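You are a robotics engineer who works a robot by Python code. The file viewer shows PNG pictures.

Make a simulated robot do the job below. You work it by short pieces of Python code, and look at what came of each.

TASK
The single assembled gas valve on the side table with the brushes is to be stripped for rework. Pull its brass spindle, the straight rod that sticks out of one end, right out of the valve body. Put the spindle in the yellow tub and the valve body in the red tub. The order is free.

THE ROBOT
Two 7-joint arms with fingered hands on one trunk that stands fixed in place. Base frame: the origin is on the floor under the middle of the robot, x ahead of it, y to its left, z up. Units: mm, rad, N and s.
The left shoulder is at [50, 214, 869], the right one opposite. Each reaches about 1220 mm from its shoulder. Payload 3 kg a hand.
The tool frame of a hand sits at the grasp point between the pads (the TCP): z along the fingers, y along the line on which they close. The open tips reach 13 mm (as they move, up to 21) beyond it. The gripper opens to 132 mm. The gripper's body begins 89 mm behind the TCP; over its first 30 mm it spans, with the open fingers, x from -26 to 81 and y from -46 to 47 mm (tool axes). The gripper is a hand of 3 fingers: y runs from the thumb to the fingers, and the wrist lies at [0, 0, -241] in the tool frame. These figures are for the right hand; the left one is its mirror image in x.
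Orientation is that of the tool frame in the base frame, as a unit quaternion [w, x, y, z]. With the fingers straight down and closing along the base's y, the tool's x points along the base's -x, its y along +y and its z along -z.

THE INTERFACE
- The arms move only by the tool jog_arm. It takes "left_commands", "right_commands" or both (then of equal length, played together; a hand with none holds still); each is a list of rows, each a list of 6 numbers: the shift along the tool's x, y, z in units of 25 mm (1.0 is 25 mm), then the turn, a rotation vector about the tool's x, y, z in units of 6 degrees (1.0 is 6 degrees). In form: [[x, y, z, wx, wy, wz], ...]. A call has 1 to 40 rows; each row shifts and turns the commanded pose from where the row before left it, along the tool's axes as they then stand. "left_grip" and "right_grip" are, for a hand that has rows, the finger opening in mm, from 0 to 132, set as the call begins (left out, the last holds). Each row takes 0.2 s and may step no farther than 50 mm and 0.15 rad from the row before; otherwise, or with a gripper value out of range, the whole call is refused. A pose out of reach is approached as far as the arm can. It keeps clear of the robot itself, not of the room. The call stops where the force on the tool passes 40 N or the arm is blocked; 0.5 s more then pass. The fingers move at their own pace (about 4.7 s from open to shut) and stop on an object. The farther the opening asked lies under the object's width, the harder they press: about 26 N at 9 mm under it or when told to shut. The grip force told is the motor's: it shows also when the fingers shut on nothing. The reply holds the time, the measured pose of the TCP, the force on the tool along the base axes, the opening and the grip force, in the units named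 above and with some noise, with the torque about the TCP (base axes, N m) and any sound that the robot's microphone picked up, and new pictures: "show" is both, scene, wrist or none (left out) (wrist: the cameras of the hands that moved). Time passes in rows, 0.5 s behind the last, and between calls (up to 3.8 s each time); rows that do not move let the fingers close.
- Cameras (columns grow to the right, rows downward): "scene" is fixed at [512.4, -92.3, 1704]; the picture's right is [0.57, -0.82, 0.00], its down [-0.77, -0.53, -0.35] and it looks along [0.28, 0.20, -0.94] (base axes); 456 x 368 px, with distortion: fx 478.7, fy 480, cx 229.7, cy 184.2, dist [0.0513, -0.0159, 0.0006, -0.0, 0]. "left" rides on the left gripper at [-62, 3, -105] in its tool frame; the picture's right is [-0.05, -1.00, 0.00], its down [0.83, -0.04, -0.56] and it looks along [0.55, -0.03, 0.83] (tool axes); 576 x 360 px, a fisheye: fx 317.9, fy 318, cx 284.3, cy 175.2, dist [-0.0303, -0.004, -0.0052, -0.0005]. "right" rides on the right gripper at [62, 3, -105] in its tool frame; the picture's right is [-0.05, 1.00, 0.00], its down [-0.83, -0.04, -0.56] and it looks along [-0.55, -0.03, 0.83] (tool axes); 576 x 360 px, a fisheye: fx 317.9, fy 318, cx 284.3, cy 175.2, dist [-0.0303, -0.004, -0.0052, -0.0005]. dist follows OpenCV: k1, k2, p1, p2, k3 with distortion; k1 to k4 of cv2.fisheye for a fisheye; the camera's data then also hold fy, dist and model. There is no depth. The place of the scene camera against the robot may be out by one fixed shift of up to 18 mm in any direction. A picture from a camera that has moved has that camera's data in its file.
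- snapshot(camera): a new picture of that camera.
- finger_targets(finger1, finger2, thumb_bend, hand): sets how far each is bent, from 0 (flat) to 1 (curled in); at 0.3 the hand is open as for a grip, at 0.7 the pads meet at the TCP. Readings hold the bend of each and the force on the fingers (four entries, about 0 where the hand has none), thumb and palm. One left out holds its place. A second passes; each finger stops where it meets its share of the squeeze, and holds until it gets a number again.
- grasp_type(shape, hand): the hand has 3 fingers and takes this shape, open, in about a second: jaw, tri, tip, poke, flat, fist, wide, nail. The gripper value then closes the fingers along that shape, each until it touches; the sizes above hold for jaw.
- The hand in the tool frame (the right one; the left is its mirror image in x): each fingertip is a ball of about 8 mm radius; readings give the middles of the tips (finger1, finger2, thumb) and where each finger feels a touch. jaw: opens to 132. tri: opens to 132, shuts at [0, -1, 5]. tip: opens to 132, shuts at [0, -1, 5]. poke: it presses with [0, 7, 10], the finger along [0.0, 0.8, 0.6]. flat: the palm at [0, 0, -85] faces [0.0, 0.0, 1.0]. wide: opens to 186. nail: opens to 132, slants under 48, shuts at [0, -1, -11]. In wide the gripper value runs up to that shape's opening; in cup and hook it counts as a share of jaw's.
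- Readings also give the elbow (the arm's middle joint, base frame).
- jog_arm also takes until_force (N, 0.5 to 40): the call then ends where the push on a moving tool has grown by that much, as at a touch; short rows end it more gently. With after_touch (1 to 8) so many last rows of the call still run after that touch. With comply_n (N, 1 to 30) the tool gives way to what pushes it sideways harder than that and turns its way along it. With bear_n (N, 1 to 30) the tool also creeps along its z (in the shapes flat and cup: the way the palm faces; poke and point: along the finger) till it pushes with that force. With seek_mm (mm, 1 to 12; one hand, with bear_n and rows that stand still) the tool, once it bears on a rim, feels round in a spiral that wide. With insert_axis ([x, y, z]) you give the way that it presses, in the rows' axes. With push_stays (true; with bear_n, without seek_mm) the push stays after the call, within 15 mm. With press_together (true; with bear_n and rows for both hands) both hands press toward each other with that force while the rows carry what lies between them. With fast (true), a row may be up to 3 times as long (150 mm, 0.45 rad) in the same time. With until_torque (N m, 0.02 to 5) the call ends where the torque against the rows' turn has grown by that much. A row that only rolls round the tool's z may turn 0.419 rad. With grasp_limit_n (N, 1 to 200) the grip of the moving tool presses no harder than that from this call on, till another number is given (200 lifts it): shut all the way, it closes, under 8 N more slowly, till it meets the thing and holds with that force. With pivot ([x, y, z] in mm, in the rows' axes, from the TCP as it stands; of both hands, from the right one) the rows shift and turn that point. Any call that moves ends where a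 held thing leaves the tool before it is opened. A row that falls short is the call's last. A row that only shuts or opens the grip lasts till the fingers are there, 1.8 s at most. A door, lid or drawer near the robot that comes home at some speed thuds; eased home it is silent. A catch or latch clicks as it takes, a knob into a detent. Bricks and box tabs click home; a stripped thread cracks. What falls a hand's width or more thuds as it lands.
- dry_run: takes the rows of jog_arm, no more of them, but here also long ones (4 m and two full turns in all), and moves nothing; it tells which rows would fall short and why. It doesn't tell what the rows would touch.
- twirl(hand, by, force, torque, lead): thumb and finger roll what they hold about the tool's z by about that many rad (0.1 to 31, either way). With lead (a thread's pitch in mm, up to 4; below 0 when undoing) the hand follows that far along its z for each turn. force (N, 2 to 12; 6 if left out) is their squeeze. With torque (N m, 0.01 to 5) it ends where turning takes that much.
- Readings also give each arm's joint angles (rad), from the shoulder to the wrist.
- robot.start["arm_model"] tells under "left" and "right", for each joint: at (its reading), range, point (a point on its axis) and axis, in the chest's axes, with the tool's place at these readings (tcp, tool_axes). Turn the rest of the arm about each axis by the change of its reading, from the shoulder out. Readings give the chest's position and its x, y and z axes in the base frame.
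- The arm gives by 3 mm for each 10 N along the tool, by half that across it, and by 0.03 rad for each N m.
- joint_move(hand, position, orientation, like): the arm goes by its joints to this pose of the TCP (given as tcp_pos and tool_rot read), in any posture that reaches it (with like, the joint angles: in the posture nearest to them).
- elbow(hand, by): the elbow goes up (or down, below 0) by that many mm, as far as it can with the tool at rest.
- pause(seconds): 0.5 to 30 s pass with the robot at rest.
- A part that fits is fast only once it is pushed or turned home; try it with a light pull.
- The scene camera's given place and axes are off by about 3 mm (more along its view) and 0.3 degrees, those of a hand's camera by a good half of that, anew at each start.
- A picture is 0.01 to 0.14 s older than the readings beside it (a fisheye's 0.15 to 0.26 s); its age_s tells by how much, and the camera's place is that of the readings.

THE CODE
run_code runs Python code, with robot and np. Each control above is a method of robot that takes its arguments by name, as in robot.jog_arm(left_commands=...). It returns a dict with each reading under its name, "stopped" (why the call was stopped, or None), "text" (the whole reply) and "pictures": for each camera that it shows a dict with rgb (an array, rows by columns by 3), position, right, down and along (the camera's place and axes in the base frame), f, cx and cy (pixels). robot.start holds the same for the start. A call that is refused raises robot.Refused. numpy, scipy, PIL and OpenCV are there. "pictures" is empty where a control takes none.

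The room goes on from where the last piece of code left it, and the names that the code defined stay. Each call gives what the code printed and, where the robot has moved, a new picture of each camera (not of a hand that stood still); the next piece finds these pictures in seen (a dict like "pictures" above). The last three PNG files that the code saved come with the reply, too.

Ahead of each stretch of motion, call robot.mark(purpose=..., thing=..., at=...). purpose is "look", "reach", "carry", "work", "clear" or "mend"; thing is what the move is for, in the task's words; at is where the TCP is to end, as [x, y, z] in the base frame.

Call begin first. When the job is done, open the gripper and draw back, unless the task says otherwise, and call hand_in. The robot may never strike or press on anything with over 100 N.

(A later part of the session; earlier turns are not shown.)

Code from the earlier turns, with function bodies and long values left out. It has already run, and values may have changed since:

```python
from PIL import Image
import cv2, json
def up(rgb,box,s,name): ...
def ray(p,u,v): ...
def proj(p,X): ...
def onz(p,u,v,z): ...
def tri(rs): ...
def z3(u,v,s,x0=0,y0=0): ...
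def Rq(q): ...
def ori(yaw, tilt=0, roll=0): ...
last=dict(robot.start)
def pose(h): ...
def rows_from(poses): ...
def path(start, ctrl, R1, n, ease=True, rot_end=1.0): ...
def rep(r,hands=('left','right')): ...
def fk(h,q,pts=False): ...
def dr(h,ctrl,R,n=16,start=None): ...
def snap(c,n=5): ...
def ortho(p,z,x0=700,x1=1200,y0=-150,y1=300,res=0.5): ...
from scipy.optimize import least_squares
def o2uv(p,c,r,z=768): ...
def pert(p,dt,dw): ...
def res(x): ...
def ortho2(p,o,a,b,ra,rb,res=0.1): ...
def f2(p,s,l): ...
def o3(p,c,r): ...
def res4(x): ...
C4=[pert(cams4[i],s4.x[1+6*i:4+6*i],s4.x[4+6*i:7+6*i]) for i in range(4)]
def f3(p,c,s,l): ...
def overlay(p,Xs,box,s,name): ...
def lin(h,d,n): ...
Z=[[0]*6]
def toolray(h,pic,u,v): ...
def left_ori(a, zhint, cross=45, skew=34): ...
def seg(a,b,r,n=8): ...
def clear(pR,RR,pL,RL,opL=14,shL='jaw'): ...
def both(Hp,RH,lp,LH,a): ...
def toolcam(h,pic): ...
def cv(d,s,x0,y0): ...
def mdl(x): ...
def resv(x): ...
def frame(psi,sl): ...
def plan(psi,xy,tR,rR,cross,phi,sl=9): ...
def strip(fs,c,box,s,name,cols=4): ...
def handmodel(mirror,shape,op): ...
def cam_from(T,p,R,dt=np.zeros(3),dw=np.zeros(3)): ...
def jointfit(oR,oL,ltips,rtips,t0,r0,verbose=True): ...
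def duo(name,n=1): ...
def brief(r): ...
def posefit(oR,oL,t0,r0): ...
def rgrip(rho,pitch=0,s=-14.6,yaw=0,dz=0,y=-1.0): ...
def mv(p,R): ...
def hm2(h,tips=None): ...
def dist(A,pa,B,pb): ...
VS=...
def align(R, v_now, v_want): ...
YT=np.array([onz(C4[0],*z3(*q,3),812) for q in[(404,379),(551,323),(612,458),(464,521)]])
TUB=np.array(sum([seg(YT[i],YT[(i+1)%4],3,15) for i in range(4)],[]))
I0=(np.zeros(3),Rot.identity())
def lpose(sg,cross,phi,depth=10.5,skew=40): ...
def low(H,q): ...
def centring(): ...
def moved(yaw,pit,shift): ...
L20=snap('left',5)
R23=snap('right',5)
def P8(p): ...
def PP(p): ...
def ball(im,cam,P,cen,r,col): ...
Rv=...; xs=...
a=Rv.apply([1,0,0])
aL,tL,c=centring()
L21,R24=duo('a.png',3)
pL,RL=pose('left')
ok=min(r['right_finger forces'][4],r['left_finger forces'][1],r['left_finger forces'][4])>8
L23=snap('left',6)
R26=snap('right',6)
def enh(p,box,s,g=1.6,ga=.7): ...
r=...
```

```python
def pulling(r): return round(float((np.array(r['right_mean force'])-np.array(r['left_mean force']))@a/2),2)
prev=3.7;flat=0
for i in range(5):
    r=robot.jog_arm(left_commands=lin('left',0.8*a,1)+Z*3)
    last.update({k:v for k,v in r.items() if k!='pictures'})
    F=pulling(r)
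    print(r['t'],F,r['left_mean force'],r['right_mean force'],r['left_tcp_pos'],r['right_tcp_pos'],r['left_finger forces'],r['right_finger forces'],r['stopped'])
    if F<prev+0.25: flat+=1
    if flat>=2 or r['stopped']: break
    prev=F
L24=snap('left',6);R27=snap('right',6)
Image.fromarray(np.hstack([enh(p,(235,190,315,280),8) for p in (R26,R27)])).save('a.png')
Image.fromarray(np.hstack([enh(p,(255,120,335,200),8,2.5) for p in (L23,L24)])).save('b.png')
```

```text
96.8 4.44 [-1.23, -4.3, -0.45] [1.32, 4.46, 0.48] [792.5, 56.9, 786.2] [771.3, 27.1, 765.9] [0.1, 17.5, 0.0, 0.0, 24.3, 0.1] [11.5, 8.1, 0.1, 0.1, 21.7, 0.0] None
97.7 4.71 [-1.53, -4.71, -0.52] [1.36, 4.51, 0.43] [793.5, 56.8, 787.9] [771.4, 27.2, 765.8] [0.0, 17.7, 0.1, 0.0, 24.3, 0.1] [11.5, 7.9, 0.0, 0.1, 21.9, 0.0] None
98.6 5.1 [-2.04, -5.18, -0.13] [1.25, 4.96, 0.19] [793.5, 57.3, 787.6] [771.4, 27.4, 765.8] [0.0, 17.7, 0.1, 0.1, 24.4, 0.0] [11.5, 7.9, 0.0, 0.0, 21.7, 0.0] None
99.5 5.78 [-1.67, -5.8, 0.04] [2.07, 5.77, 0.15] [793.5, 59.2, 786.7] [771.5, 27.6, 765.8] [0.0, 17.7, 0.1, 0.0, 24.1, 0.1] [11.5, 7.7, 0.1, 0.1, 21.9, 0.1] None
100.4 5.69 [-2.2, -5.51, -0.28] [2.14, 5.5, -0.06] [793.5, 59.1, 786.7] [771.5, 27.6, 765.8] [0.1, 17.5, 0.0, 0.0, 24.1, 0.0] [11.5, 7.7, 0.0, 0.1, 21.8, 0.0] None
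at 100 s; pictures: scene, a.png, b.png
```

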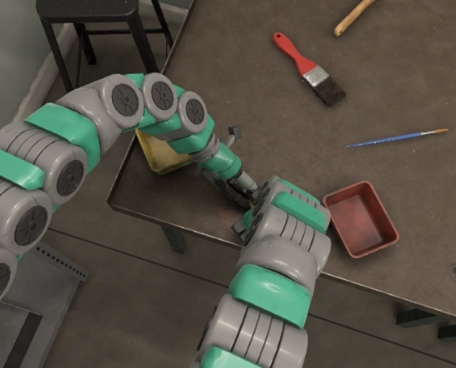

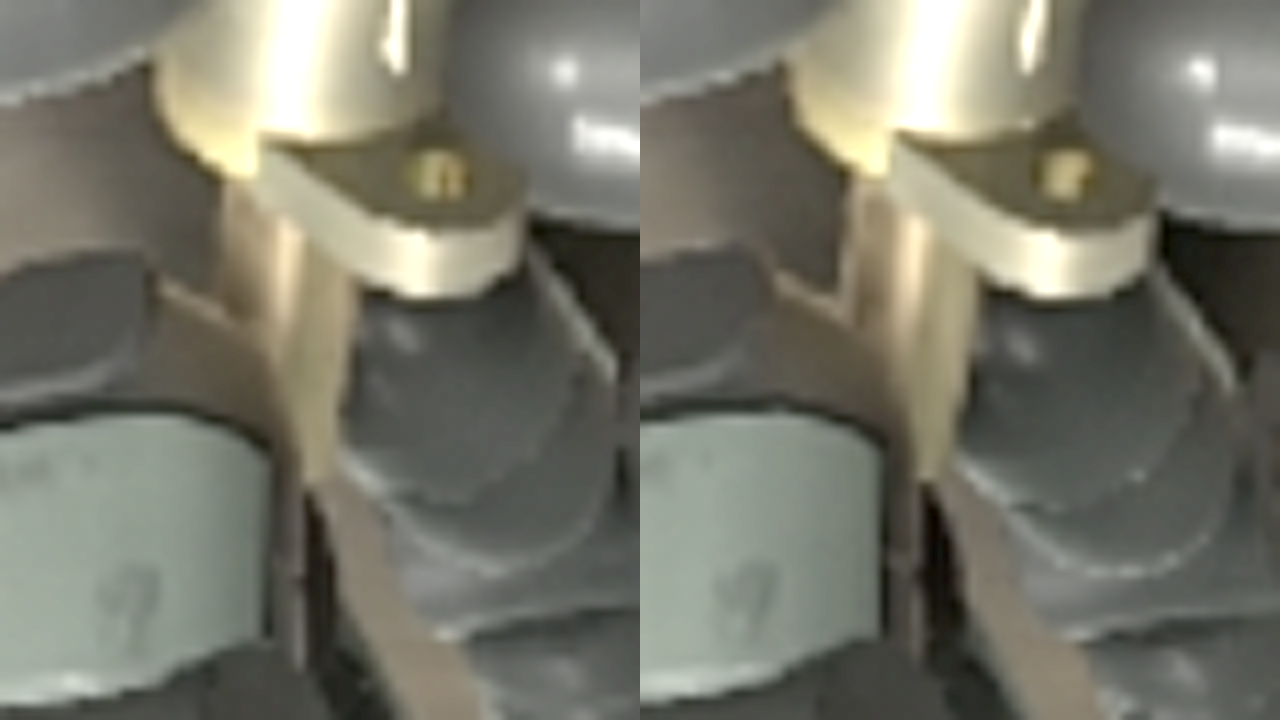

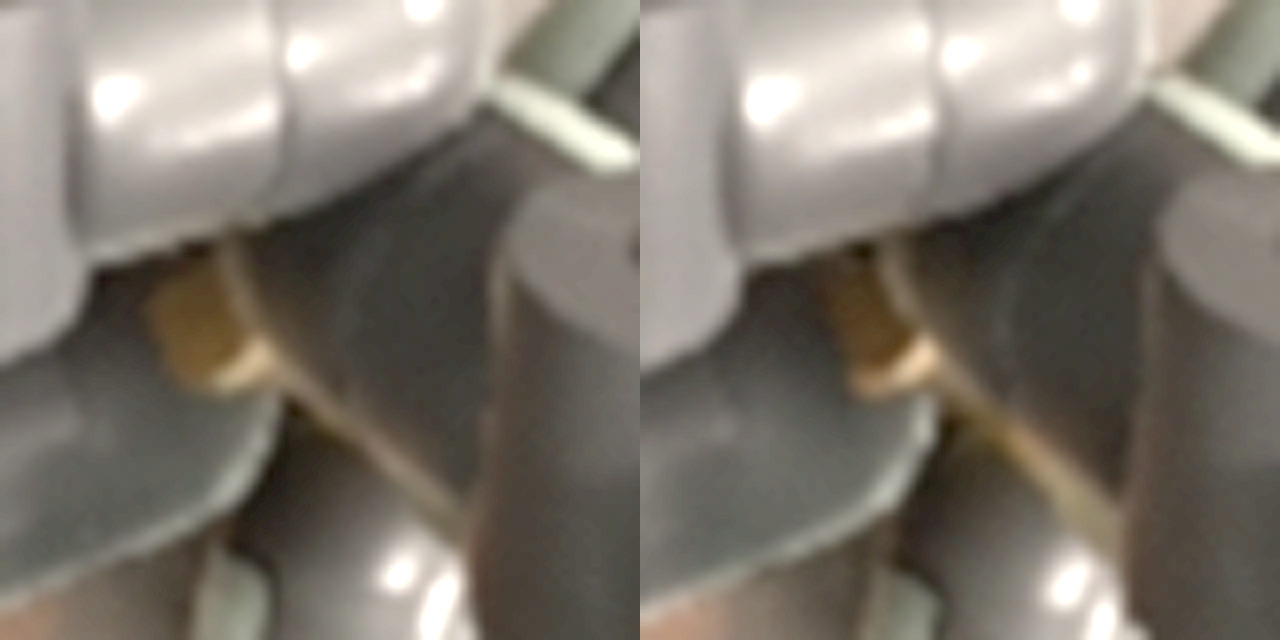

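```python
prev=5.7;flat=0;RS=[R27];LS=[L24]
for i in range(6):
    r=robot.jog_arm(left_commands=lin('left',1.2*a,1)+Z*3)
    last.update({k:v for k,v in r.items() if k!='pictures'})
    F=pulling(r)
    print(r['t'],F,r['left_mean force'],r['right_mean force'],r['left_tcp_pos'],r['right_tcp_pos'],r['left_finger forces'],r['right_finger forces'],r['left_fingertips'],r['stopped'])
    RS.append(snap('right',3));LS.append(snap('left',3))
    if F<prev+0.2: flat+=1
    if flat>=2 or r['stopped'] or F<prev-1: break
    prev=max(F,prev)
Image.fromarray(np.hstack([enh(p,(235,190,315,280),4) for p in RS])).save('a.png')
Image.fromarray(np.hstack([enh(p,(255,120,335,200),4,2.5) for p in LS])).save('b.png')
```

```text
101.3 7.3 [-3.06, -6.92, -0.42] [2.77, 6.94, 0.34] [794.3, 58.6, 786.9] [769.5, 27.1, 766.9] [0.0, 17.4, 0.0, 0.0, 23.6, 0.0] [11.3, 7.5, 0.0, 0.0, 22.1, 0.0] [[-11.6, -2.1, 1.6], [12.0, 6.0, 4.7], [0.4, -7.7, 2.9]] None
102.2 7.53 [-3.14, -7.06, -1.0] [2.6, 7.12, 0.5] [793.5, 60.3, 787.2] [769.6, 27.2, 767.1] [0.0, 17.4, 0.0, 0.0, 23.6, 0.0] [11.1, 7.5, 0.1, 0.0, 21.9, 0.0] [[-11.6, -2.1, 1.6], [12.0, 6.0, 4.7], [0.4, -7.7, 2.9]] None
103.1 0.37 [-0.11, 0.18, 0.17] [0.33, 0.43, 1.35] [794.1, 64.9, 789.1] [769.6, 25.0, 766.0] [0.1, 19.9, 0.0, 0.0, 25.5, 0.1] [11.9, 7.9, 0.0, 0.1, 21.7, 0.0] [[-11.6, -2.1, 1.6], [12.0, 6.0, 4.7], [0.4, -7.7, 2.9]] None
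at 103 s; pictures: scene, left, a.png, b.png
```

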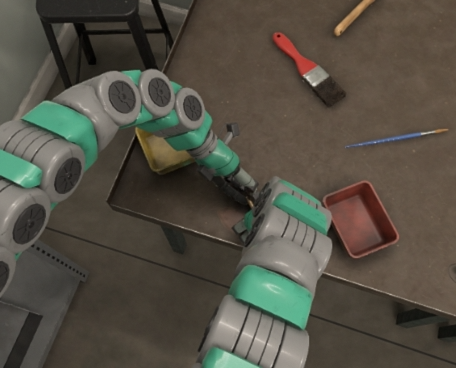

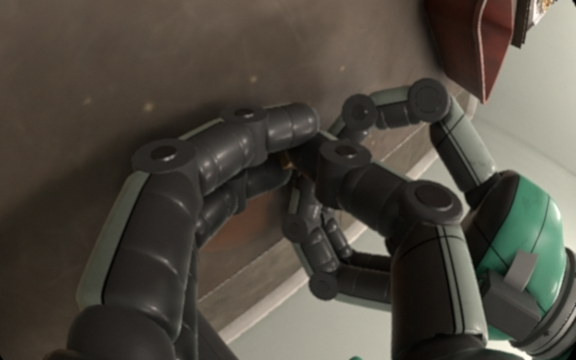

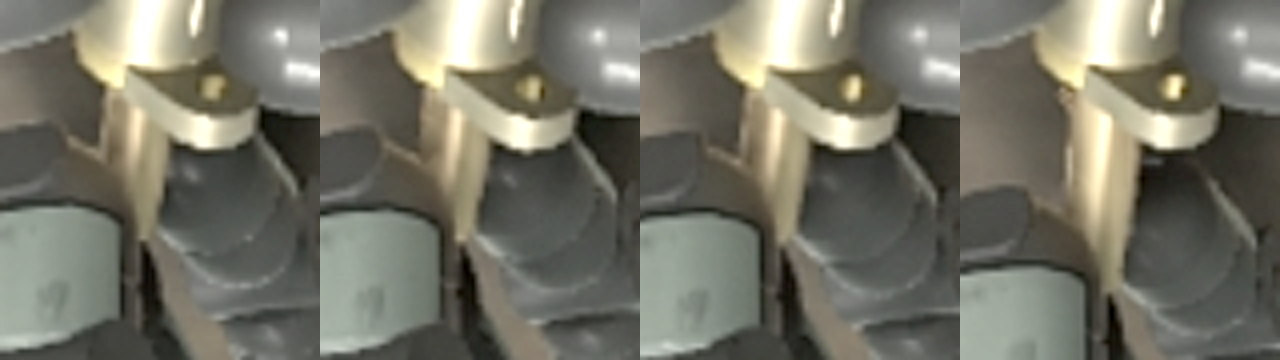

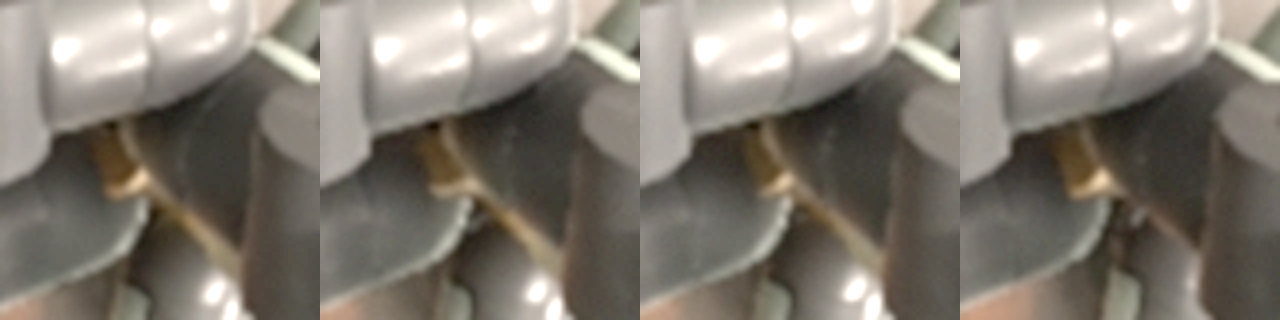

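```python
pL,RL=pose('left');HL=hm2('left')
for dd in (0,15,22,30): print(dd,dist(HL,(pL+dd*a,RL),TUB,I0))
rows=lin('left',20*a,5)+Z
t=robot.dry_run(left_commands=rows)['text'].split('\n')[0];print(t)
if 'every row' in t and dist(HL,(pL+20*a,RL),TUB,I0)>8:
    robot.mark(purpose='work',thing='brass spindle',at=[float(v) for v in pL+20*a])
    r=robot.jog_arm(left_commands=rows,until_force=4);brief(r)
L25=snap('left',4);R28=snap('right',4)
Image.fromarray(enh(R28,(190,60,400,360),4,1.2,.8)).save('a.png')
Image.fromarray(enh(L25,(235,100,375,220),7,2.5)).save('b.png')
```

```text
0 29.6
15 20.8
22 17.1
30 13.2
every row is in reach
stopped None t 104.6 {}
left {'tcp_pos': [804.4, 81.1, 796.5], 'contact_force': [-0.6, -0.3, 0.5], 'moment': [0.03, -0.02, -0.02], 'opening': 0.2, 'finger_force': 26.1, 'finger forces': [0.0, 19.9, 0.0, 0.0, 25.5, 0.1], 'fingertips': [[-11.6, -2.1, 1.6], [12.0, 6.0, 4.7], [0.4, -7.7, 2.9]], 'touch': [None, [8.0, 3.0, 3.4], [2.1, -2.9, 3.5]]}
right {'tcp_pos': [769.6, 25.1, 766.0], 'contact_force': [-0.5, 0.4, 1.5], 'moment': [-0.03, 0.01, 0.04], 'opening': 7.6, 'finger_force': 21.2, 'finger forces': [12.0, 7.9, 0.0, 0.1, 21.8, 0.0], 'fingertips': [[12.3, 11.4, -11.2], [-12.0, 9.4, -11.2], [-0.7, -15.0, -11.8]], 'touch': [[10.4, 5.8, -10.2], [-12.1, 4.4, -13.4], [0.7, -8.3, -11.5]]}
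at 105 s; pictures: scene, left, a.png, b.png
```

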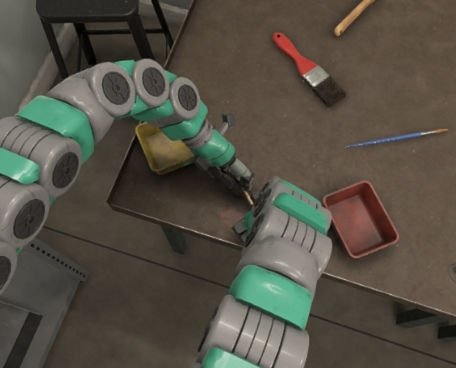

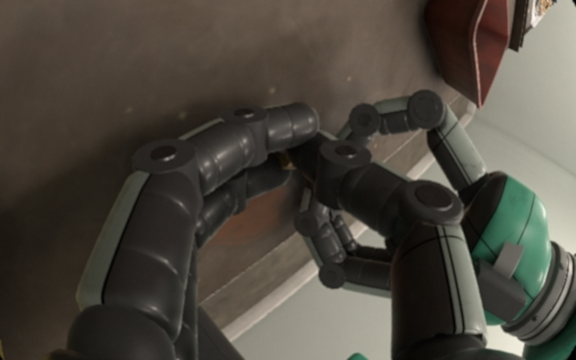

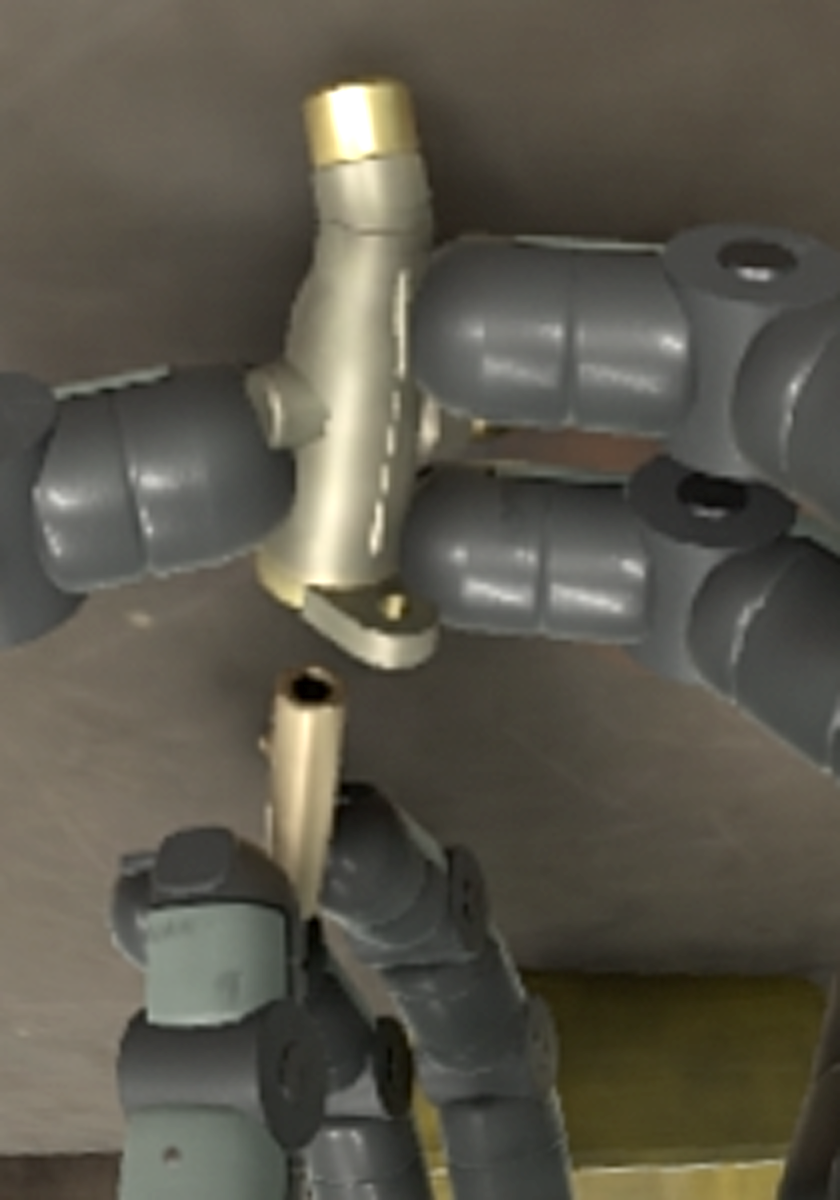

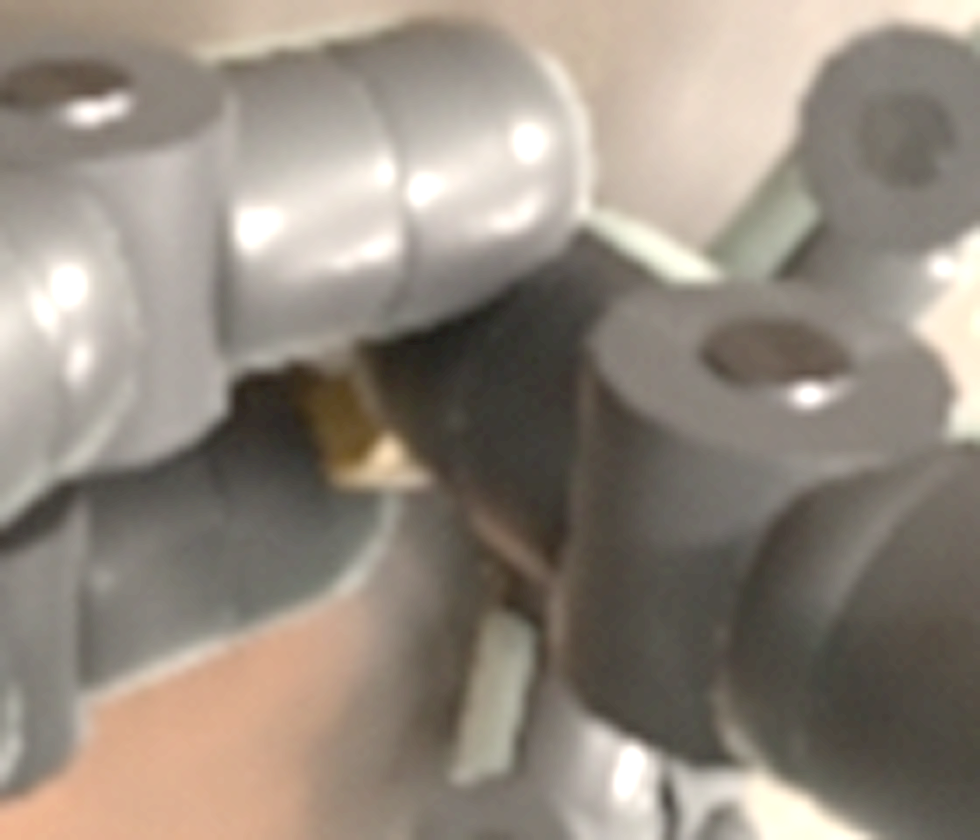

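```python
RT_=np.array([(860,-66),(945,-117),(884,-218),(790,-167)],float)
def tubm(C,zr):
    C=np.array(C,float)[:,:2];cen=C.mean(0);S_=[]
    for z,k in ((zr,1),(zr,.92),(zr-15,.89),(zr-30,.86),(zr-45,.82)):
        D=cen+(C-cen)*k
        for i in range(4): S_+=seg((*D[i],z),(*D[(i+1)%4],z),1.5,25)
    return np.array(S_)
RTB=tubm(RT_,815);YTB=tubm(YT,813)
S5=snap('scene',5)
im=cv2.resize(S5['rgb'],None,fx=3,fy=3,interpolation=cv2.INTER_CUBIC)
for T_m in (RTB,YTB):
    for q in T_m[:200:2]:
        u=(proj(C4[0],q[:3])[0]+.5)*3; cv2.circle(im,(int(u[0]),int(u[1])),1,(0,255,255),-1)
    for q in T_m[400::2]:
        u=(proj(C4[0],q[:3])[0]+.5)*3; cv2.circle(im,(int(u[0]),int(u[1])),1,(0,0,255),-1)
Image.fromarray(im).save('a.png')
print(pose('right')[1].as_matrix(),pose('left')[1].as_matrix())
```

```text
[[-0.268 -0.958  0.099]
 [-0.931  0.284  0.228]
 [-0.247 -0.031 -0.969]] [[-0.997 -0.07   0.024]
 [-0.069  0.752 -0.655]
 [ 0.028 -0.655 -0.755]]
at 105 s; pictures: a.png
```

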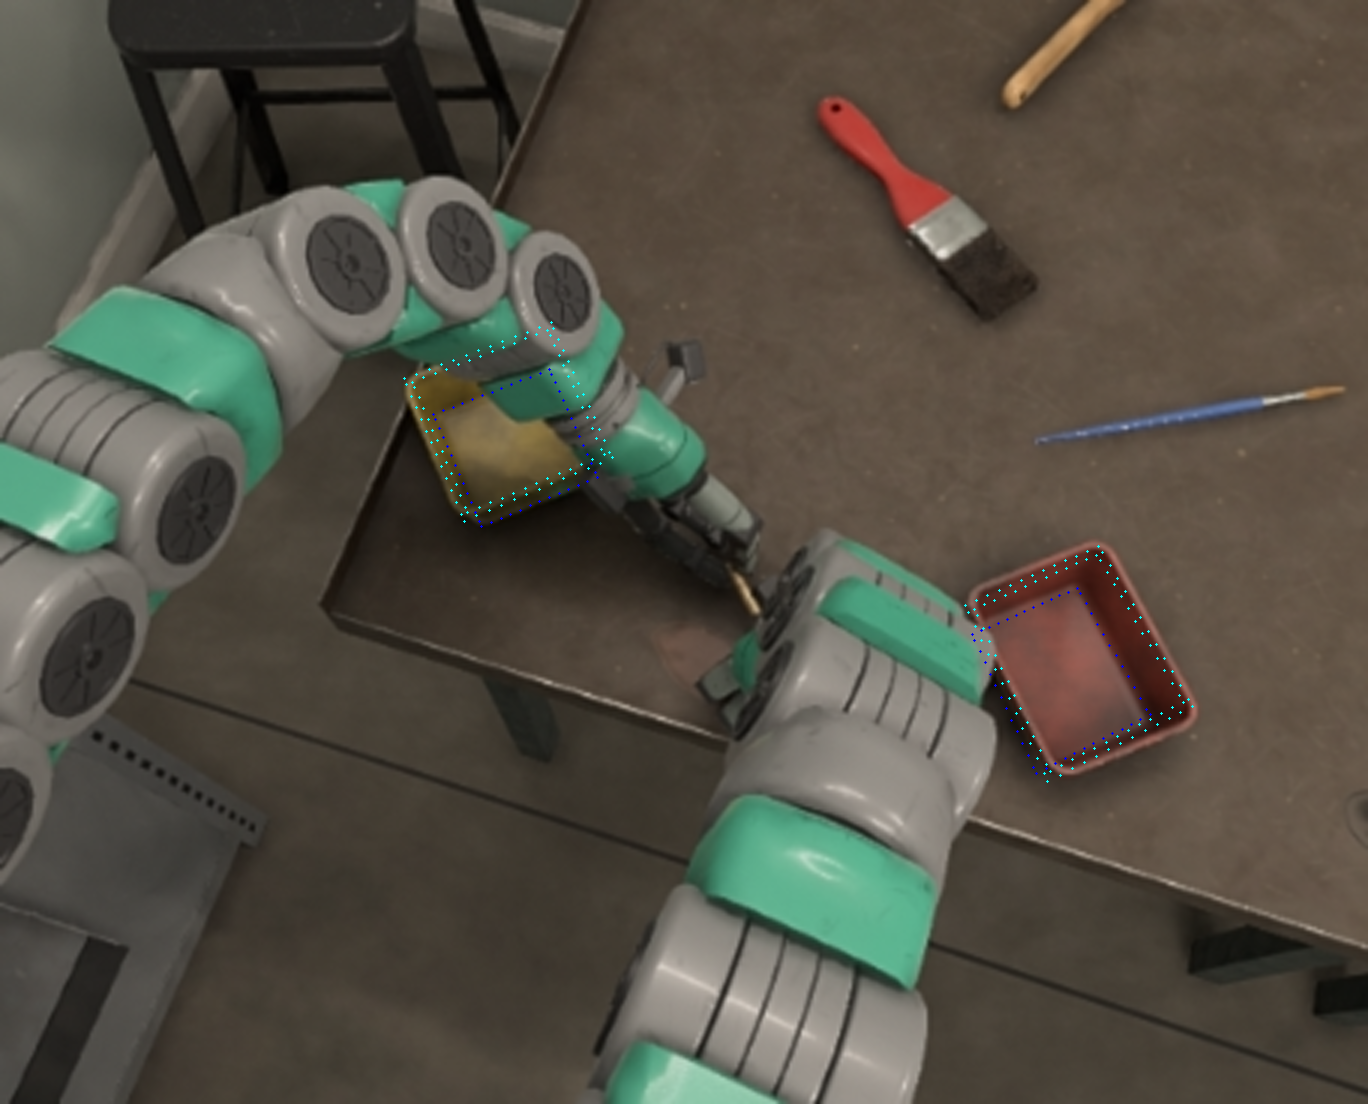

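```python
pR,RR=pose('right');pL,RL=pose('left')
HRc_=hm2('right');HLc_=hm2('left')
HRo_=hm2('right',[[12,23,-11],[-12,23,-11],[0,-25,-11]]);HLo_=hm2('left',[[-12,19,5],[12,19,5],[0,-20,4]])
tB=xs[:3];RB=RR.inv()*Rv
Vb=np.array([v for v in VS if v[0]<3]);print(len(VS),len(Vb),VS[:,:3].min(0),VS[:,:3].max(0))
BODY=np.c_[RB.apply(Vb[:,:3])+tB,Vb[:,3]]
SP=np.array(seg(c+6*aL,c-34*aL,3.2,10))
print('body low now',low(BODY,(pR,RR)),'spindle low',low(SP,(pL,RL)))
res=[]
for yaw in (0,10,20,30):
  for tilt in (-10,-15):
    for z in (775,780,785,790):
      best=max((min(dist(np.vstack([HRo_[:90],BODY]),(np.array([x,y,z]),ori(yaw,tilt)),RTB[:200],I0),99),x,y) for x in (868,874,880) for y in (-144,-138,-132))
      res.append((yaw,tilt,z,best,low(BODY,(np.array([0,0,z]),ori(yaw,tilt)))))
for q in res: print(q)
for yaw in (5,12):
  for roll in (0,-10,-20,10,20):
    for z in (790,797):
      R_=ori(yaw,0,roll)
      best=max((dist(np.vstack([HLo_[:90],SP]),(np.array([x,y,z]),R_),YTB,I0),x,y) for x in (794,800,806) for y in (249,255,261,267))
      print(yaw,roll,z,best,low(SP,(np.array([0,0,z]),R_)),R_.apply([0,0,1]))
```

```text
49 41 [-42.  -3. -12.] [23.5 14.  12. ]
body low now -2.4 spindle low 21.2
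(0, -10, 775, (-9.2, 880, -132), 8.7)
(0, -10, 780, (-7.9, 874, -138), 13.7)
(0, -10, 785, (-5.6, 874, -138), 18.7)
(0, -10, 790, (-3.0, 874, -138), 23.7)
(0, -15, 775, (-9.8, 874, -144), 6.3)
(0, -15, 780, (-8.0, 880, -138), 11.3)
(0, -15, 785, (-5.8, 880, -138), 16.3)
(0, -15, 790, (-4.2, 880, -138), 21.3)
(10, -10, 775, (-6.0, 868, -132), 8.7)
(10, -10, 780, (-6.8, 868, -132), 13.7)
(10, -10, 785, (-5.2, 880, -138), 18.7)
(10, -10, 790, (-3.3, 874, -144), 23.7)
(10, -15, 775, (-7.2, 874, -132), 6.3)
(10, -15, 780, (-5.5, 868, -132), 11.3)
(10, -15, 785, (-6.3, 880, -144), 16.3)
(10, -15, 790, (-4.6, 880, -138), 21.3)
(20, -10, 775, (-8.5, 868, -132), 8.7)
(20, -10, 780, (-6.7, 868, -132), 13.7)
(20, -10, 785, (-6.0, 868, -132), 18.7)
(20, -10, 790, (-7.7, 868, -132), 23.7)
(20, -15, 775, (-8.4, 868, -138), 6.3)
(20, -15, 780, (-5.9, 868, -138), 11.3)
(20, -15, 785, (-5.9, 868, -132), 16.3)
(20, -15, 790, (-6.1, 868, -132), 21.3)
(30, -10, 775, (-8.2, 874, -138), 8.7)
(30, -10, 780, (-7.9, 880, -144), 13.7)
(30, -10, 785, (-5.6, 880, -144), 18.7)
(30, -10, 790, (-6.9, 880, -144), 23.7)
(30, -15, 775, (-8.1, 880, -132), 6.3)
(30, -15, 780, (-8.3, 874, -144), 11.3)
(30, -15, 785, (-7.4, 880, -144), 16.3)
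(30, -15, 790, (-7.4, 868, -132), 21.3)
5 0 790 (3.7, 800, 255) -3.1 [ 0.  0. -1.]
5 0 797 (7.3, 800, 255) 3.9 [ 0.  0. -1.]
5 -10 790 (0.6, 800, 267) -5.2 [-0.015  0.173 -0.985]
5 -10 797 (3.9, 794, 267) 1.8 [-0.015  0.173 -0.985]
5 -20 790 (-5.3, 806, 267) -6.3 [-0.03   0.341 -0.94 ]
5 -20 797 (-3.1, 806, 267) 0.7 [-0.03   0.341 -0.94 ]
5 10 790 (1.5, 794, 249) -0.1 [ 0.015 -0.173 -0.985]
5 10 797 (4.4, 800, 249) 6.9 [ 0.015 -0.173 -0.985]
5 20 790 (-2.9, 794, 249) 3.8 [ 0.03  -0.341 -0.94 ]
5 20 797 (-2.2, 794, 249) 10.8 [ 0.03  -0.341 -0.94 ]
12 0 790 (5.3, 800, 255) -3.1 [ 0.  0. -1.]
12 0 797 (8.5, 800, 255) 3.9 [ 0.  0. -1.]
12 -10 790 (1.4, 800, 267) -5.2 [-0.036  0.17  -0.985]
12 -10 797 (4.4, 800, 261) 1.8 [-0.036  0.17  -0.985]
12 -20 790 (-4.6, 794, 267) -6.3 [-0.071  0.335 -0.94 ]
12 -20 797 (-2.5, 794, 267) 0.7 [-0.071  0.335 -0.94 ]
12 10 790 (2.2, 800, 249) -0.1 [ 0.036 -0.17  -0.985]
12 10 797 (5.5, 806, 249) 6.9 [ 0.036 -0.17  -0.985]
12 20 790 (-2.3, 800, 249) 3.8 [ 0.071 -0.335 -0.94 ]
12 20 797 (-1.6, 800, 249) 10.8 [ 0.071 -0.335 -0.94 ]
at 105 s; pictures: none, as the robot has not moved
```

```python
RR1=ori(8,-12);RL1=ori(12,0,3)
n_=16
psR=path((pR,RR),[pR+[0,0,60],[800,-40,880],[868,-132,890],[872,-138,845]],RR1,n_,rot_end=0.95)
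psL=path((pL,RL),[pL+[3,5,55],[802,160,900],[800,250,905],[800,254,860]],RL1,n_,rot_end=0.95)
for qR,qL in zip(psR,psL):
    print(qR[0].round(),qL[0].round(),'red',dist(np.vstack([HRc_,BODY]),qR,RTB,I0),'yel',dist(np.vstack([HLc_,SP]),qL,YTB,I0),'hh',dist(np.vstack([HRc_,BODY]),qR,np.vstack([HLc_,SP]),qL),'low',low(BODY,qR),low(HRc_,qR),low(SP,qL))
rowsR=rows_from(psR);rowsL=rows_from(psL)
exR=rows_from([psR[-1],(np.array([874,-138,788.]),RR1)]);exL=rows_from([psL[-1],(np.array([800,254,798.]),RL1)])
print(robot.dry_run(left_commands=rowsL+exL,right_commands=rowsR+exR)['text'])
print(np.abs(np.array(rowsR)).max(0),np.abs(np.array(rowsL)).max(0))
```

```text
[770.  25. 766.] [804.  81. 796.] red 61.9 yel 20.5 hh 7.4 low -2.4 4.1 21.2
[770.  25. 774.] [805.  82. 803.] red 60.0 yel 25.9 hh 8.5 low 5.2 11.7 27.4
[771.  23. 784.] [805.  85. 813.] red 57.4 yel 31.9 hh 12.7 low 15.6 22.1 35.9
[773.  19. 796.] [805.  90. 824.] red 54.8 yel 36.5 hh 21.5 low 28.0 34.6 46.1
[777.  12. 810.] [805.  99. 837.] red 53.0 yel 39.5 hh 34.1 low 41.8 48.4 57.2
[782.   1. 824.] [805. 111. 849.] red 53.9 yel 45.6 hh 50.3 low 56.0 62.6 68.5
[790. -13. 838.] [804. 127. 861.] red 51.9 yel 53.5 hh 76.4 low 69.7 76.2 79.1
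[800. -30. 850.] [804. 145. 872.] red 49.0 yel 54.3 hh 107.2 low 81.9 88.4 88.1
[812. -49. 860.] [803. 165. 880.] red 50.5 yel 56.0 hh 134.2 low 91.8 98.3 94.9
[824. -68. 867.] [802. 185. 886.] red 50.3 yel 55.3 hh 165.6 low 98.7 105.2 98.9
[837. -87. 870.] [801. 204. 888.] red 48.9 yel 49.1 hh 197.9 low 102.4 108.9 99.9
[ 848. -104.  870.] [801. 221. 887.] red 45.8 yel 43.2 hh 227.5 low 102.9 109.3 98.0
[ 857. -117.  868.] [800. 234. 884.] red 43.5 yel 38.4 hh 251.9 low 100.3 106.7 93.5
[ 864. -127.  863.] [800. 244. 878.] red 41.2 yel 33.7 hh 269.8 low 95.6 101.9 87.2
[ 869. -133.  857.] [800. 250. 872.] red 38.1 yel 29.3 hh 280.5 low 89.4 95.8 80.0
[ 871. -137.  850.] [800. 253. 865.] red 34.6 yel 25.5 hh 284.3 low 83.1 89.4 73.1
[ 872. -138.  845.] [800. 254. 860.] red 31.6 yel 22.4 hh 286.7 low 77.7 84.0 67.7
every row is in reach
left fingertips at the last pose, as now bent (base frame): [[811.0, 255.0, 796.0], [786.0, 257.0, 792.0], [801.0, 247.0, 794.0]]
right fingertips at the last pose, as now bent (base frame): [[858.0, -129.0, 796.0], [881.0, -127.0, 801.0], [873.0, -153.0, 800.0]]
[0.143 0.92  0.601 0.19  0.044 0.911] [0.091 0.695 0.731 0.536 0.065 0.1  ]
at 105 s; pictures: scene
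```

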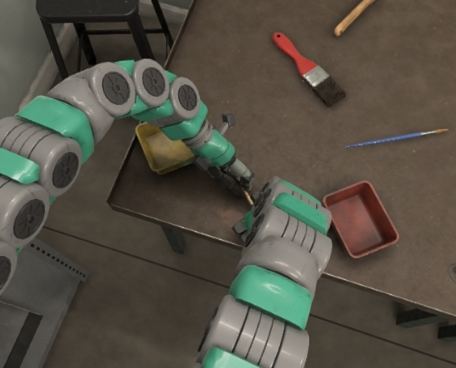

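```python
robot.mark(purpose='carry',thing='brass spindle to the yellow tub and valve body to the red tub',at=[800,254,860])
r=robot.jog_arm(left_commands=rowsL,right_commands=rowsR);brief(r)
L26=snap('left',3);R29=snap('right',3)
def ov(p,M,name,g=1.2):
    im=enh(p,(0,0,576,360),2,g,.85)
    for q in M[:200]:
        u=(proj(p,q[:3])[0]+.5)*2; cv2.circle(im,(int(u[0]),int(u[1])),1,(0,255,255),-1)
    for q in M[400:]:
        u=(proj(p,q[:3])[0]+.5)*2; cv2.circle(im,(int(u[0]),int(u[1])),1,(0,0,255),-1)
    Image.fromarray(im).save(name)
ov(L26,YTB,'a.png');ov(R29,RTB,'b.png')
```

```text
stopped None t 108.3 {}
left {'tcp_pos': [800.1, 254.1, 860.2], 'contact_force': [0.1, -0.7, -0.6], 'moment': [-0.02, -0.02, 0.0], 'opening': 0.2, 'finger_force': 25.8, 'finger forces': [0.0, 19.9, 0.0, 0.0, 25.5, 0.0], 'fingertips': [[-11.6, -2.1, 1.6], [12.0, 6.0, 4.7], [0.4, -7.7, 2.9]], 'touch': [None, [8.5, 3.7, 4.1], [2.6, -2.5, 3.6]]}
right {'tcp_pos': [870.7, -137.2, 843.4], 'contact_force': [0.7, -1.0, -0.1], 'moment': [0.0, -0.01, -0.01], 'opening': 7.4, 'finger_force': 21.3, 'finger forces': [10.7, 7.6, 0.0, 0.0, 20.2, 0.0], 'fingertips': [[12.3, 11.4, -11.2], [-12.0, 9.4, -11.2], [-0.7, -15.0, -11.8]], 'touch': [[10.9, 6.2, -9.7], [-12.0, 4.2, -11.3], [0.5, -9.4, -11.8]]}
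at 108 s; pictures: scene, right, left, a.png, b.png
```

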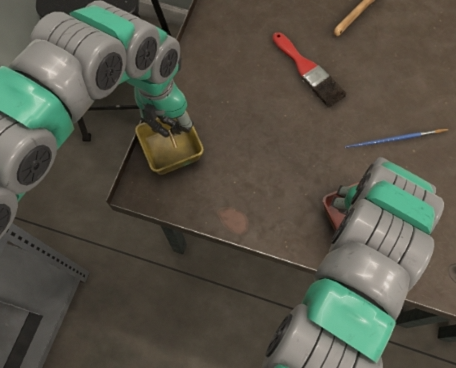

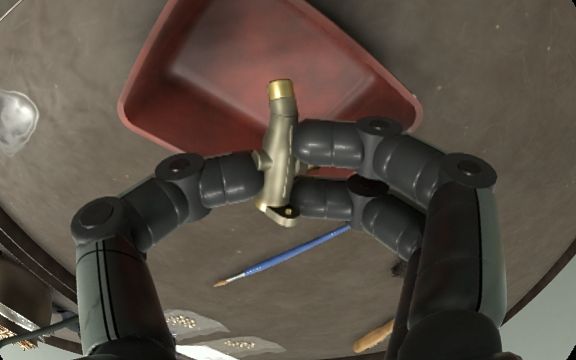

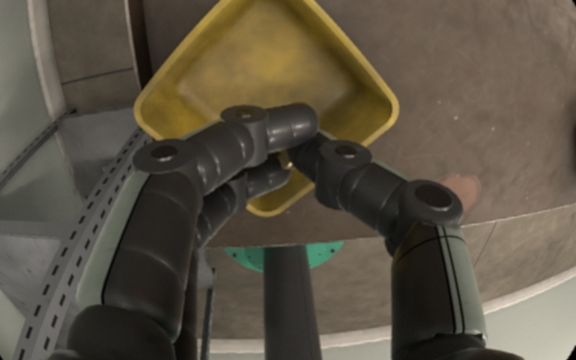

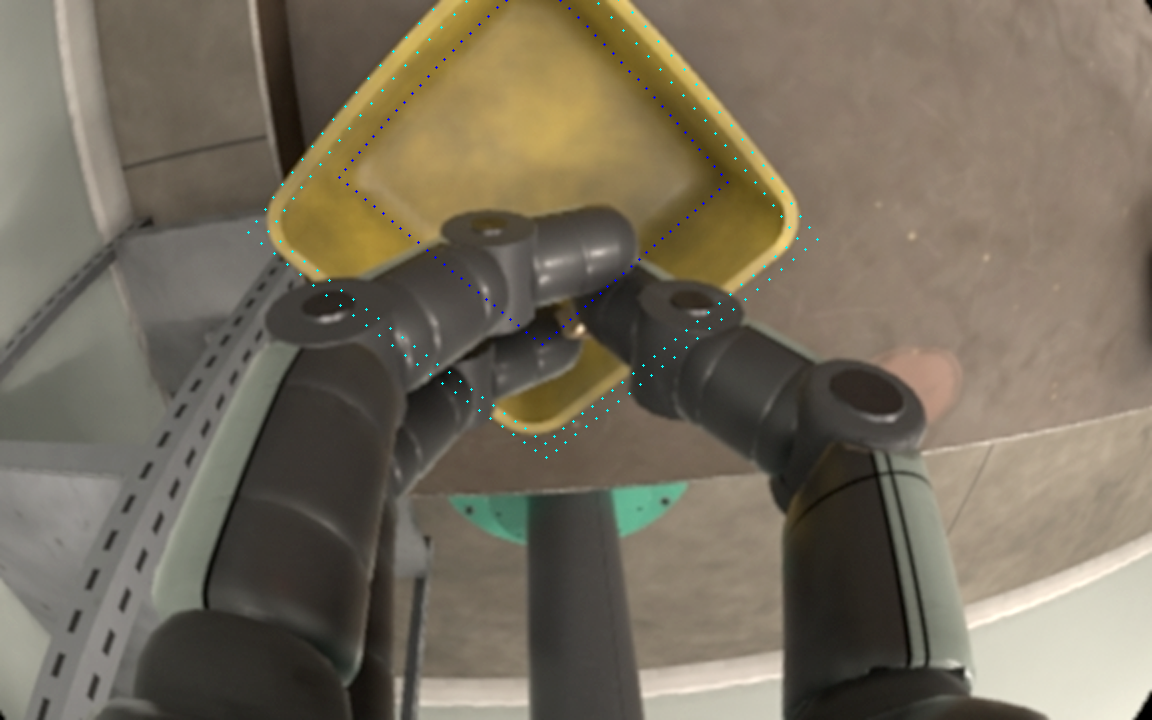

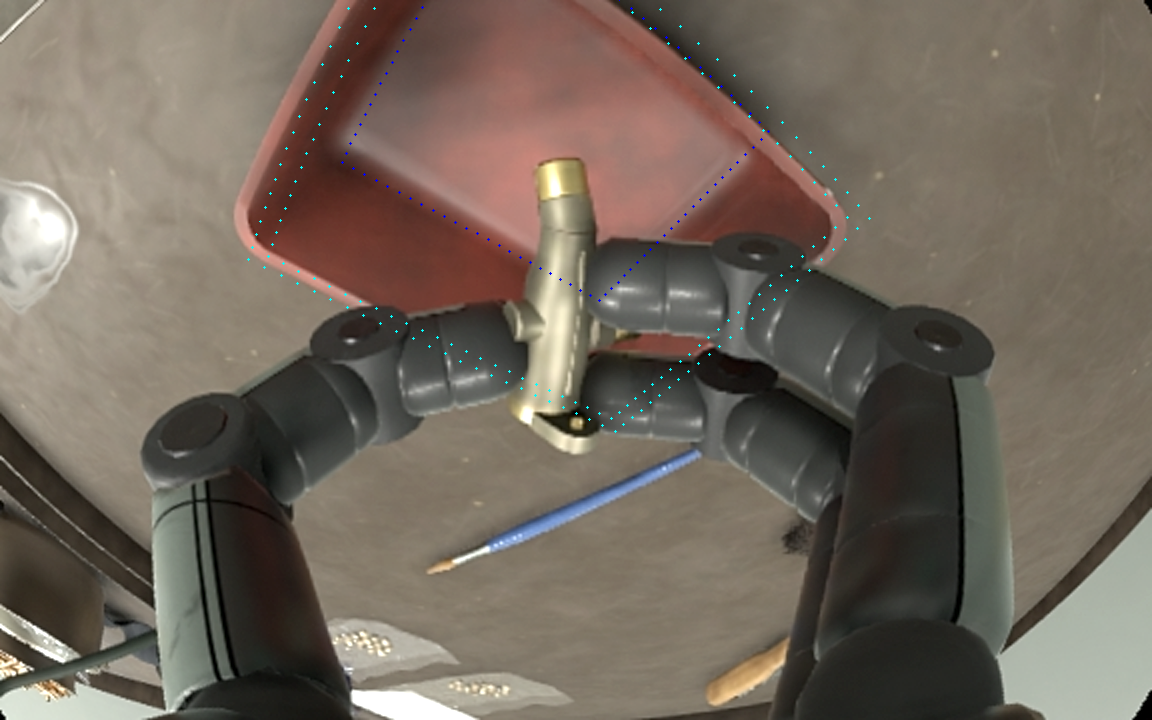

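```python
def rr(cx,cy,w,h,ang,rad,z,n=6,m=14):
    P=[]
    for k,(sx,sy) in enumerate(((1,1),(-1,1),(-1,-1),(1,-1))):
        for t in np.linspace(0,np.pi/2,n): P.append((sx*(w/2-rad)+rad*np.cos(t+k*np.pi/2),sy*(h/2-rad)+rad*np.sin(t+k*np.pi/2)))
    Q=[]
    for i in range(len(P)):
        p0,p1=np.array(P[i]),np.array(P[(i+1)%len(P)]);k=max(1,int(np.linalg.norm(p1-p0)/3))
        Q+=[p0+(p1-p0)*t/k for t in range(k)]
    Q=np.array(Q);c_,s_=np.cos(ang),np.sin(ang)
    return np.c_[Q@np.array([[c_,s_],[-s_,c_]])+[cx,cy],np.full(len(Q),z),np.zeros(len(Q))]
def sdf(P,x):
    c_,s_=np.cos(x[4]),np.sin(x[4]);q=np.abs((P[:,:2]-x[:2])@np.array([[c_,-s_],[s_,c_]]))-np.array(x[2:4])/2+x[5]
    return np.linalg.norm(np.maximum(q,0),axis=1)+np.minimum(q.max(1),0)-x[5]
def fitrim(obs,x0):
    def f(x): return np.r_[np.concatenate([sdf(np.array([onz(cam,*z3(u,v,s,0,0),x[6]) for u,v in pts]),x) for cam,s,pts in obs]),(x[5]-9)/3,(x[6]-x0[6])/3]
    s=least_squares(f,x0,x_scale='jac');print(s.x,s.fun.round(1));return s.x
xr=fitrim([(R29,2,[(349,3),(305,90),(265,175),(250,215),(262,243),(320,274),(375,303),(815,252),(832,226),(820,202),(740,124),(660,57),(590,2)]),
           (C4[0],3,[(985,588),(1040,567),(1088,548),(1108,553),(1150,628),(1190,703),(1183,726),(1130,748),(1075,769),(1054,763),(1020,700)])],[870,-146,98,120,-.53,9,815])
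xy=fitrim([(L26,2,[(463,2),(380,92),(295,190),(281,218),(295,248),(330,277),(745,272),(778,240),(783,215),(765,180),(690,90),(612,2),(515,414),(540,421),(580,398),(620,368)])],[800,261,103,106,-.55,9,812])
RIMR=rr(*xr);RIMY=rr(*xy)
HRo_=hm2('right',[[12,18,-11],[-12,18,-11],[0,-21,-11]]);HLo_=hm2('left',[[-12,17,5],[12,17,5],[0,-18,4]])
for z in (780,785,790,795):
    print(z,max((min(dist(HRo_[:81],(np.array([x,y,z]),ori(yw,-12)),RIMR,I0),dist(HRo_[:81],(np.array([x,y,z+8]),ori(yw,-12)),RIMR,I0)),x,y,yw) for x in range(868,887,3) for y in range(-148,-132,2) for yw in (4,8,12)),low(BODY,(np.array([0,0,z]),RR1)))
for z in (795,798,801):
    print(z,max((dist(HLo_[:81],(np.array([x,y,z]),RL1),RIMY,I0),x,y) for x in range(796,810,2) for y in range(248,262,2)),low(SP,(np.array([0,0,z]),RL1)))
```

```text
[ 877.071 -145.048   99.581  129.069   -0.579   11.655  803.66 ] [ 0.5 -0.6 -1.1 -1.1 -0.2 -0.6 -0.5 -0.4  0.4 -0.3  0.3  0.2  0.5  0.3 -0.2 -0.1  0.6  0.8  0.3  1.2  1.2  0.2 -1.  -0.2  0.9 -3.8]
[800.17  261.648 101.466 102.101  -0.552  10.605 812.336] [-0.2 -0.6  0.2  0.6  0.4  0.5  0.8 -0.1 -0.6  0.1 -0.   0.5 -1.  -0.4 -0.2  0.1  0.5  0.1]
780 (6.1, 883, -148, 4) 12.7
785 (8.1, 886, -142, 4) 17.7
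790 (9.7, 883, -146, 4) 22.7
795 (11.8, 886, -140, 4) 27.7
795 (10.3, 802, 254) 2.7
798 (11.4, 802, 254) 5.7
801 (12.7, 802, 252) 8.7
at 108 s; pictures: none, as the robot has not moved
```

```python
xr2=fitrim([(R29,2,[(349,3),(305,90),(265,175),(250,215),(262,243),(320,274),(375,303),(815,252),(832,226),(820,202),(740,124),(660,57),(590,2)])],[870,-146,98,120,-.53,9,813])
RIMR2=rr(*xr2);RR_=np.vstack([RIMR,RIMR2])
for z in (782,786,790,794):
    print(z,max((min(dist(HRo_[:81],(np.array([x,y,z+dz]),ori(yw,-12)),RR_,I0) for dz in (0,8)),x,y,yw) for x in range(868,887,2) for y in range(-148,-132,2) for yw in (2,5,8)),low(BODY,(np.array([0,0,z]),RR1)))
pR,RR=pose('right');pL,RL=pose('left')
print(dr('right',[[880,-139,788]],ori(5,-13),6))
```

```text
[ 870.465 -144.77    91.741  118.836   -0.574    9.868  813.208] [ 0.9 -0.1 -0.4 -0.5  0.1 -0.1  0.1 -0.   0.  -0.6  0.1  0.1  0.5  0.3  0.1]
782 (1.0, 880, -144, 2) 14.7
786 (2.6, 882, -140, 2) 18.7
790 (4.2, 880, -142, 2) 22.7
794 (5.4, 878, -144, 2) 26.7
every row is in reach
at 108 s; pictures: scene
```

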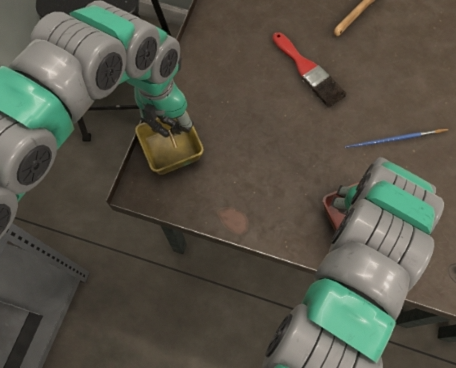

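```python
rowsR=rows_from(path((pR,RR),[[879,-141,825],[880,-141,788]],ori(2,-12),8,rot_end=.7))
rowsL=rows_from(path((pL,RL),[[802,254,830],[802,254,798]],RL1,8))
t=robot.dry_run(left_commands=rowsL,right_commands=rowsR)['text'].split('\n')[0];print(t)
if 'every row' in t:
    robot.mark(purpose='carry',thing='brass spindle into the yellow tub and valve body into the red tub',at=[802,254,798])
    r=robot.jog_arm(left_commands=rowsL,right_commands=rowsR,until_force=3);brief(r)
L27=snap('left',3);R30=snap('right',3)
def ov2(p,Ms,name,g=1.2):
    im=enh(p,(0,0,576,360),2,g,.85)
    for M,col in zip(Ms,((0,255,255),(0,255,0))):
      for q in M:
        u=(proj(p,q[:3])[0]+.5)*2; cv2.circle(im,(int(u[0]),int(u[1])),1,col,-1)
    Image.fromarray(im).save(name)
ov2(L27,[RIMY],'a.png');ov2(R30,[RIMR,RIMR2],'b.png')
```

```text
every row is in reach
stopped None t 111.5 {}
left {'tcp_pos': [801.8, 252.9, 796.9], 'contact_force': [0.8, -0.2, -0.2], 'moment': [-0.05, 0.03, -0.03], 'opening': 0.2, 'finger_force': 26.5, 'finger forces': [0.0, 19.9, 0.0, 0.1, 25.5, 0.0], 'fingertips': [[-11.6, -2.1, 1.6], [12.0, 6.0, 4.7], [0.4, -7.7, 2.9]], 'touch': [None, [7.7, 3.1, 4.0], [1.6, -2.7, 3.4]]}
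right {'tcp_pos': [880.5, -142.3, 789.7], 'contact_force': [-0.1, -0.2, -0.6], 'moment': [-0.05, -0.04, 0.01], 'opening': 7.3, 'finger_force': 21.1, 'finger forces': [11.2, 7.6, 0.1, 0.0, 20.7, 0.1], 'fingertips': [[12.3, 11.4, -11.2], [-12.0, 9.4, -11.2], [-0.7, -15.0, -11.8]], 'touch': [[10.8, 5.5, -10.0], [-11.9, 3.9, -12.7], [0.6, -8.5, -11.4]]}
at 111 s; pictures: scene, right, left, a.png, b.png
```

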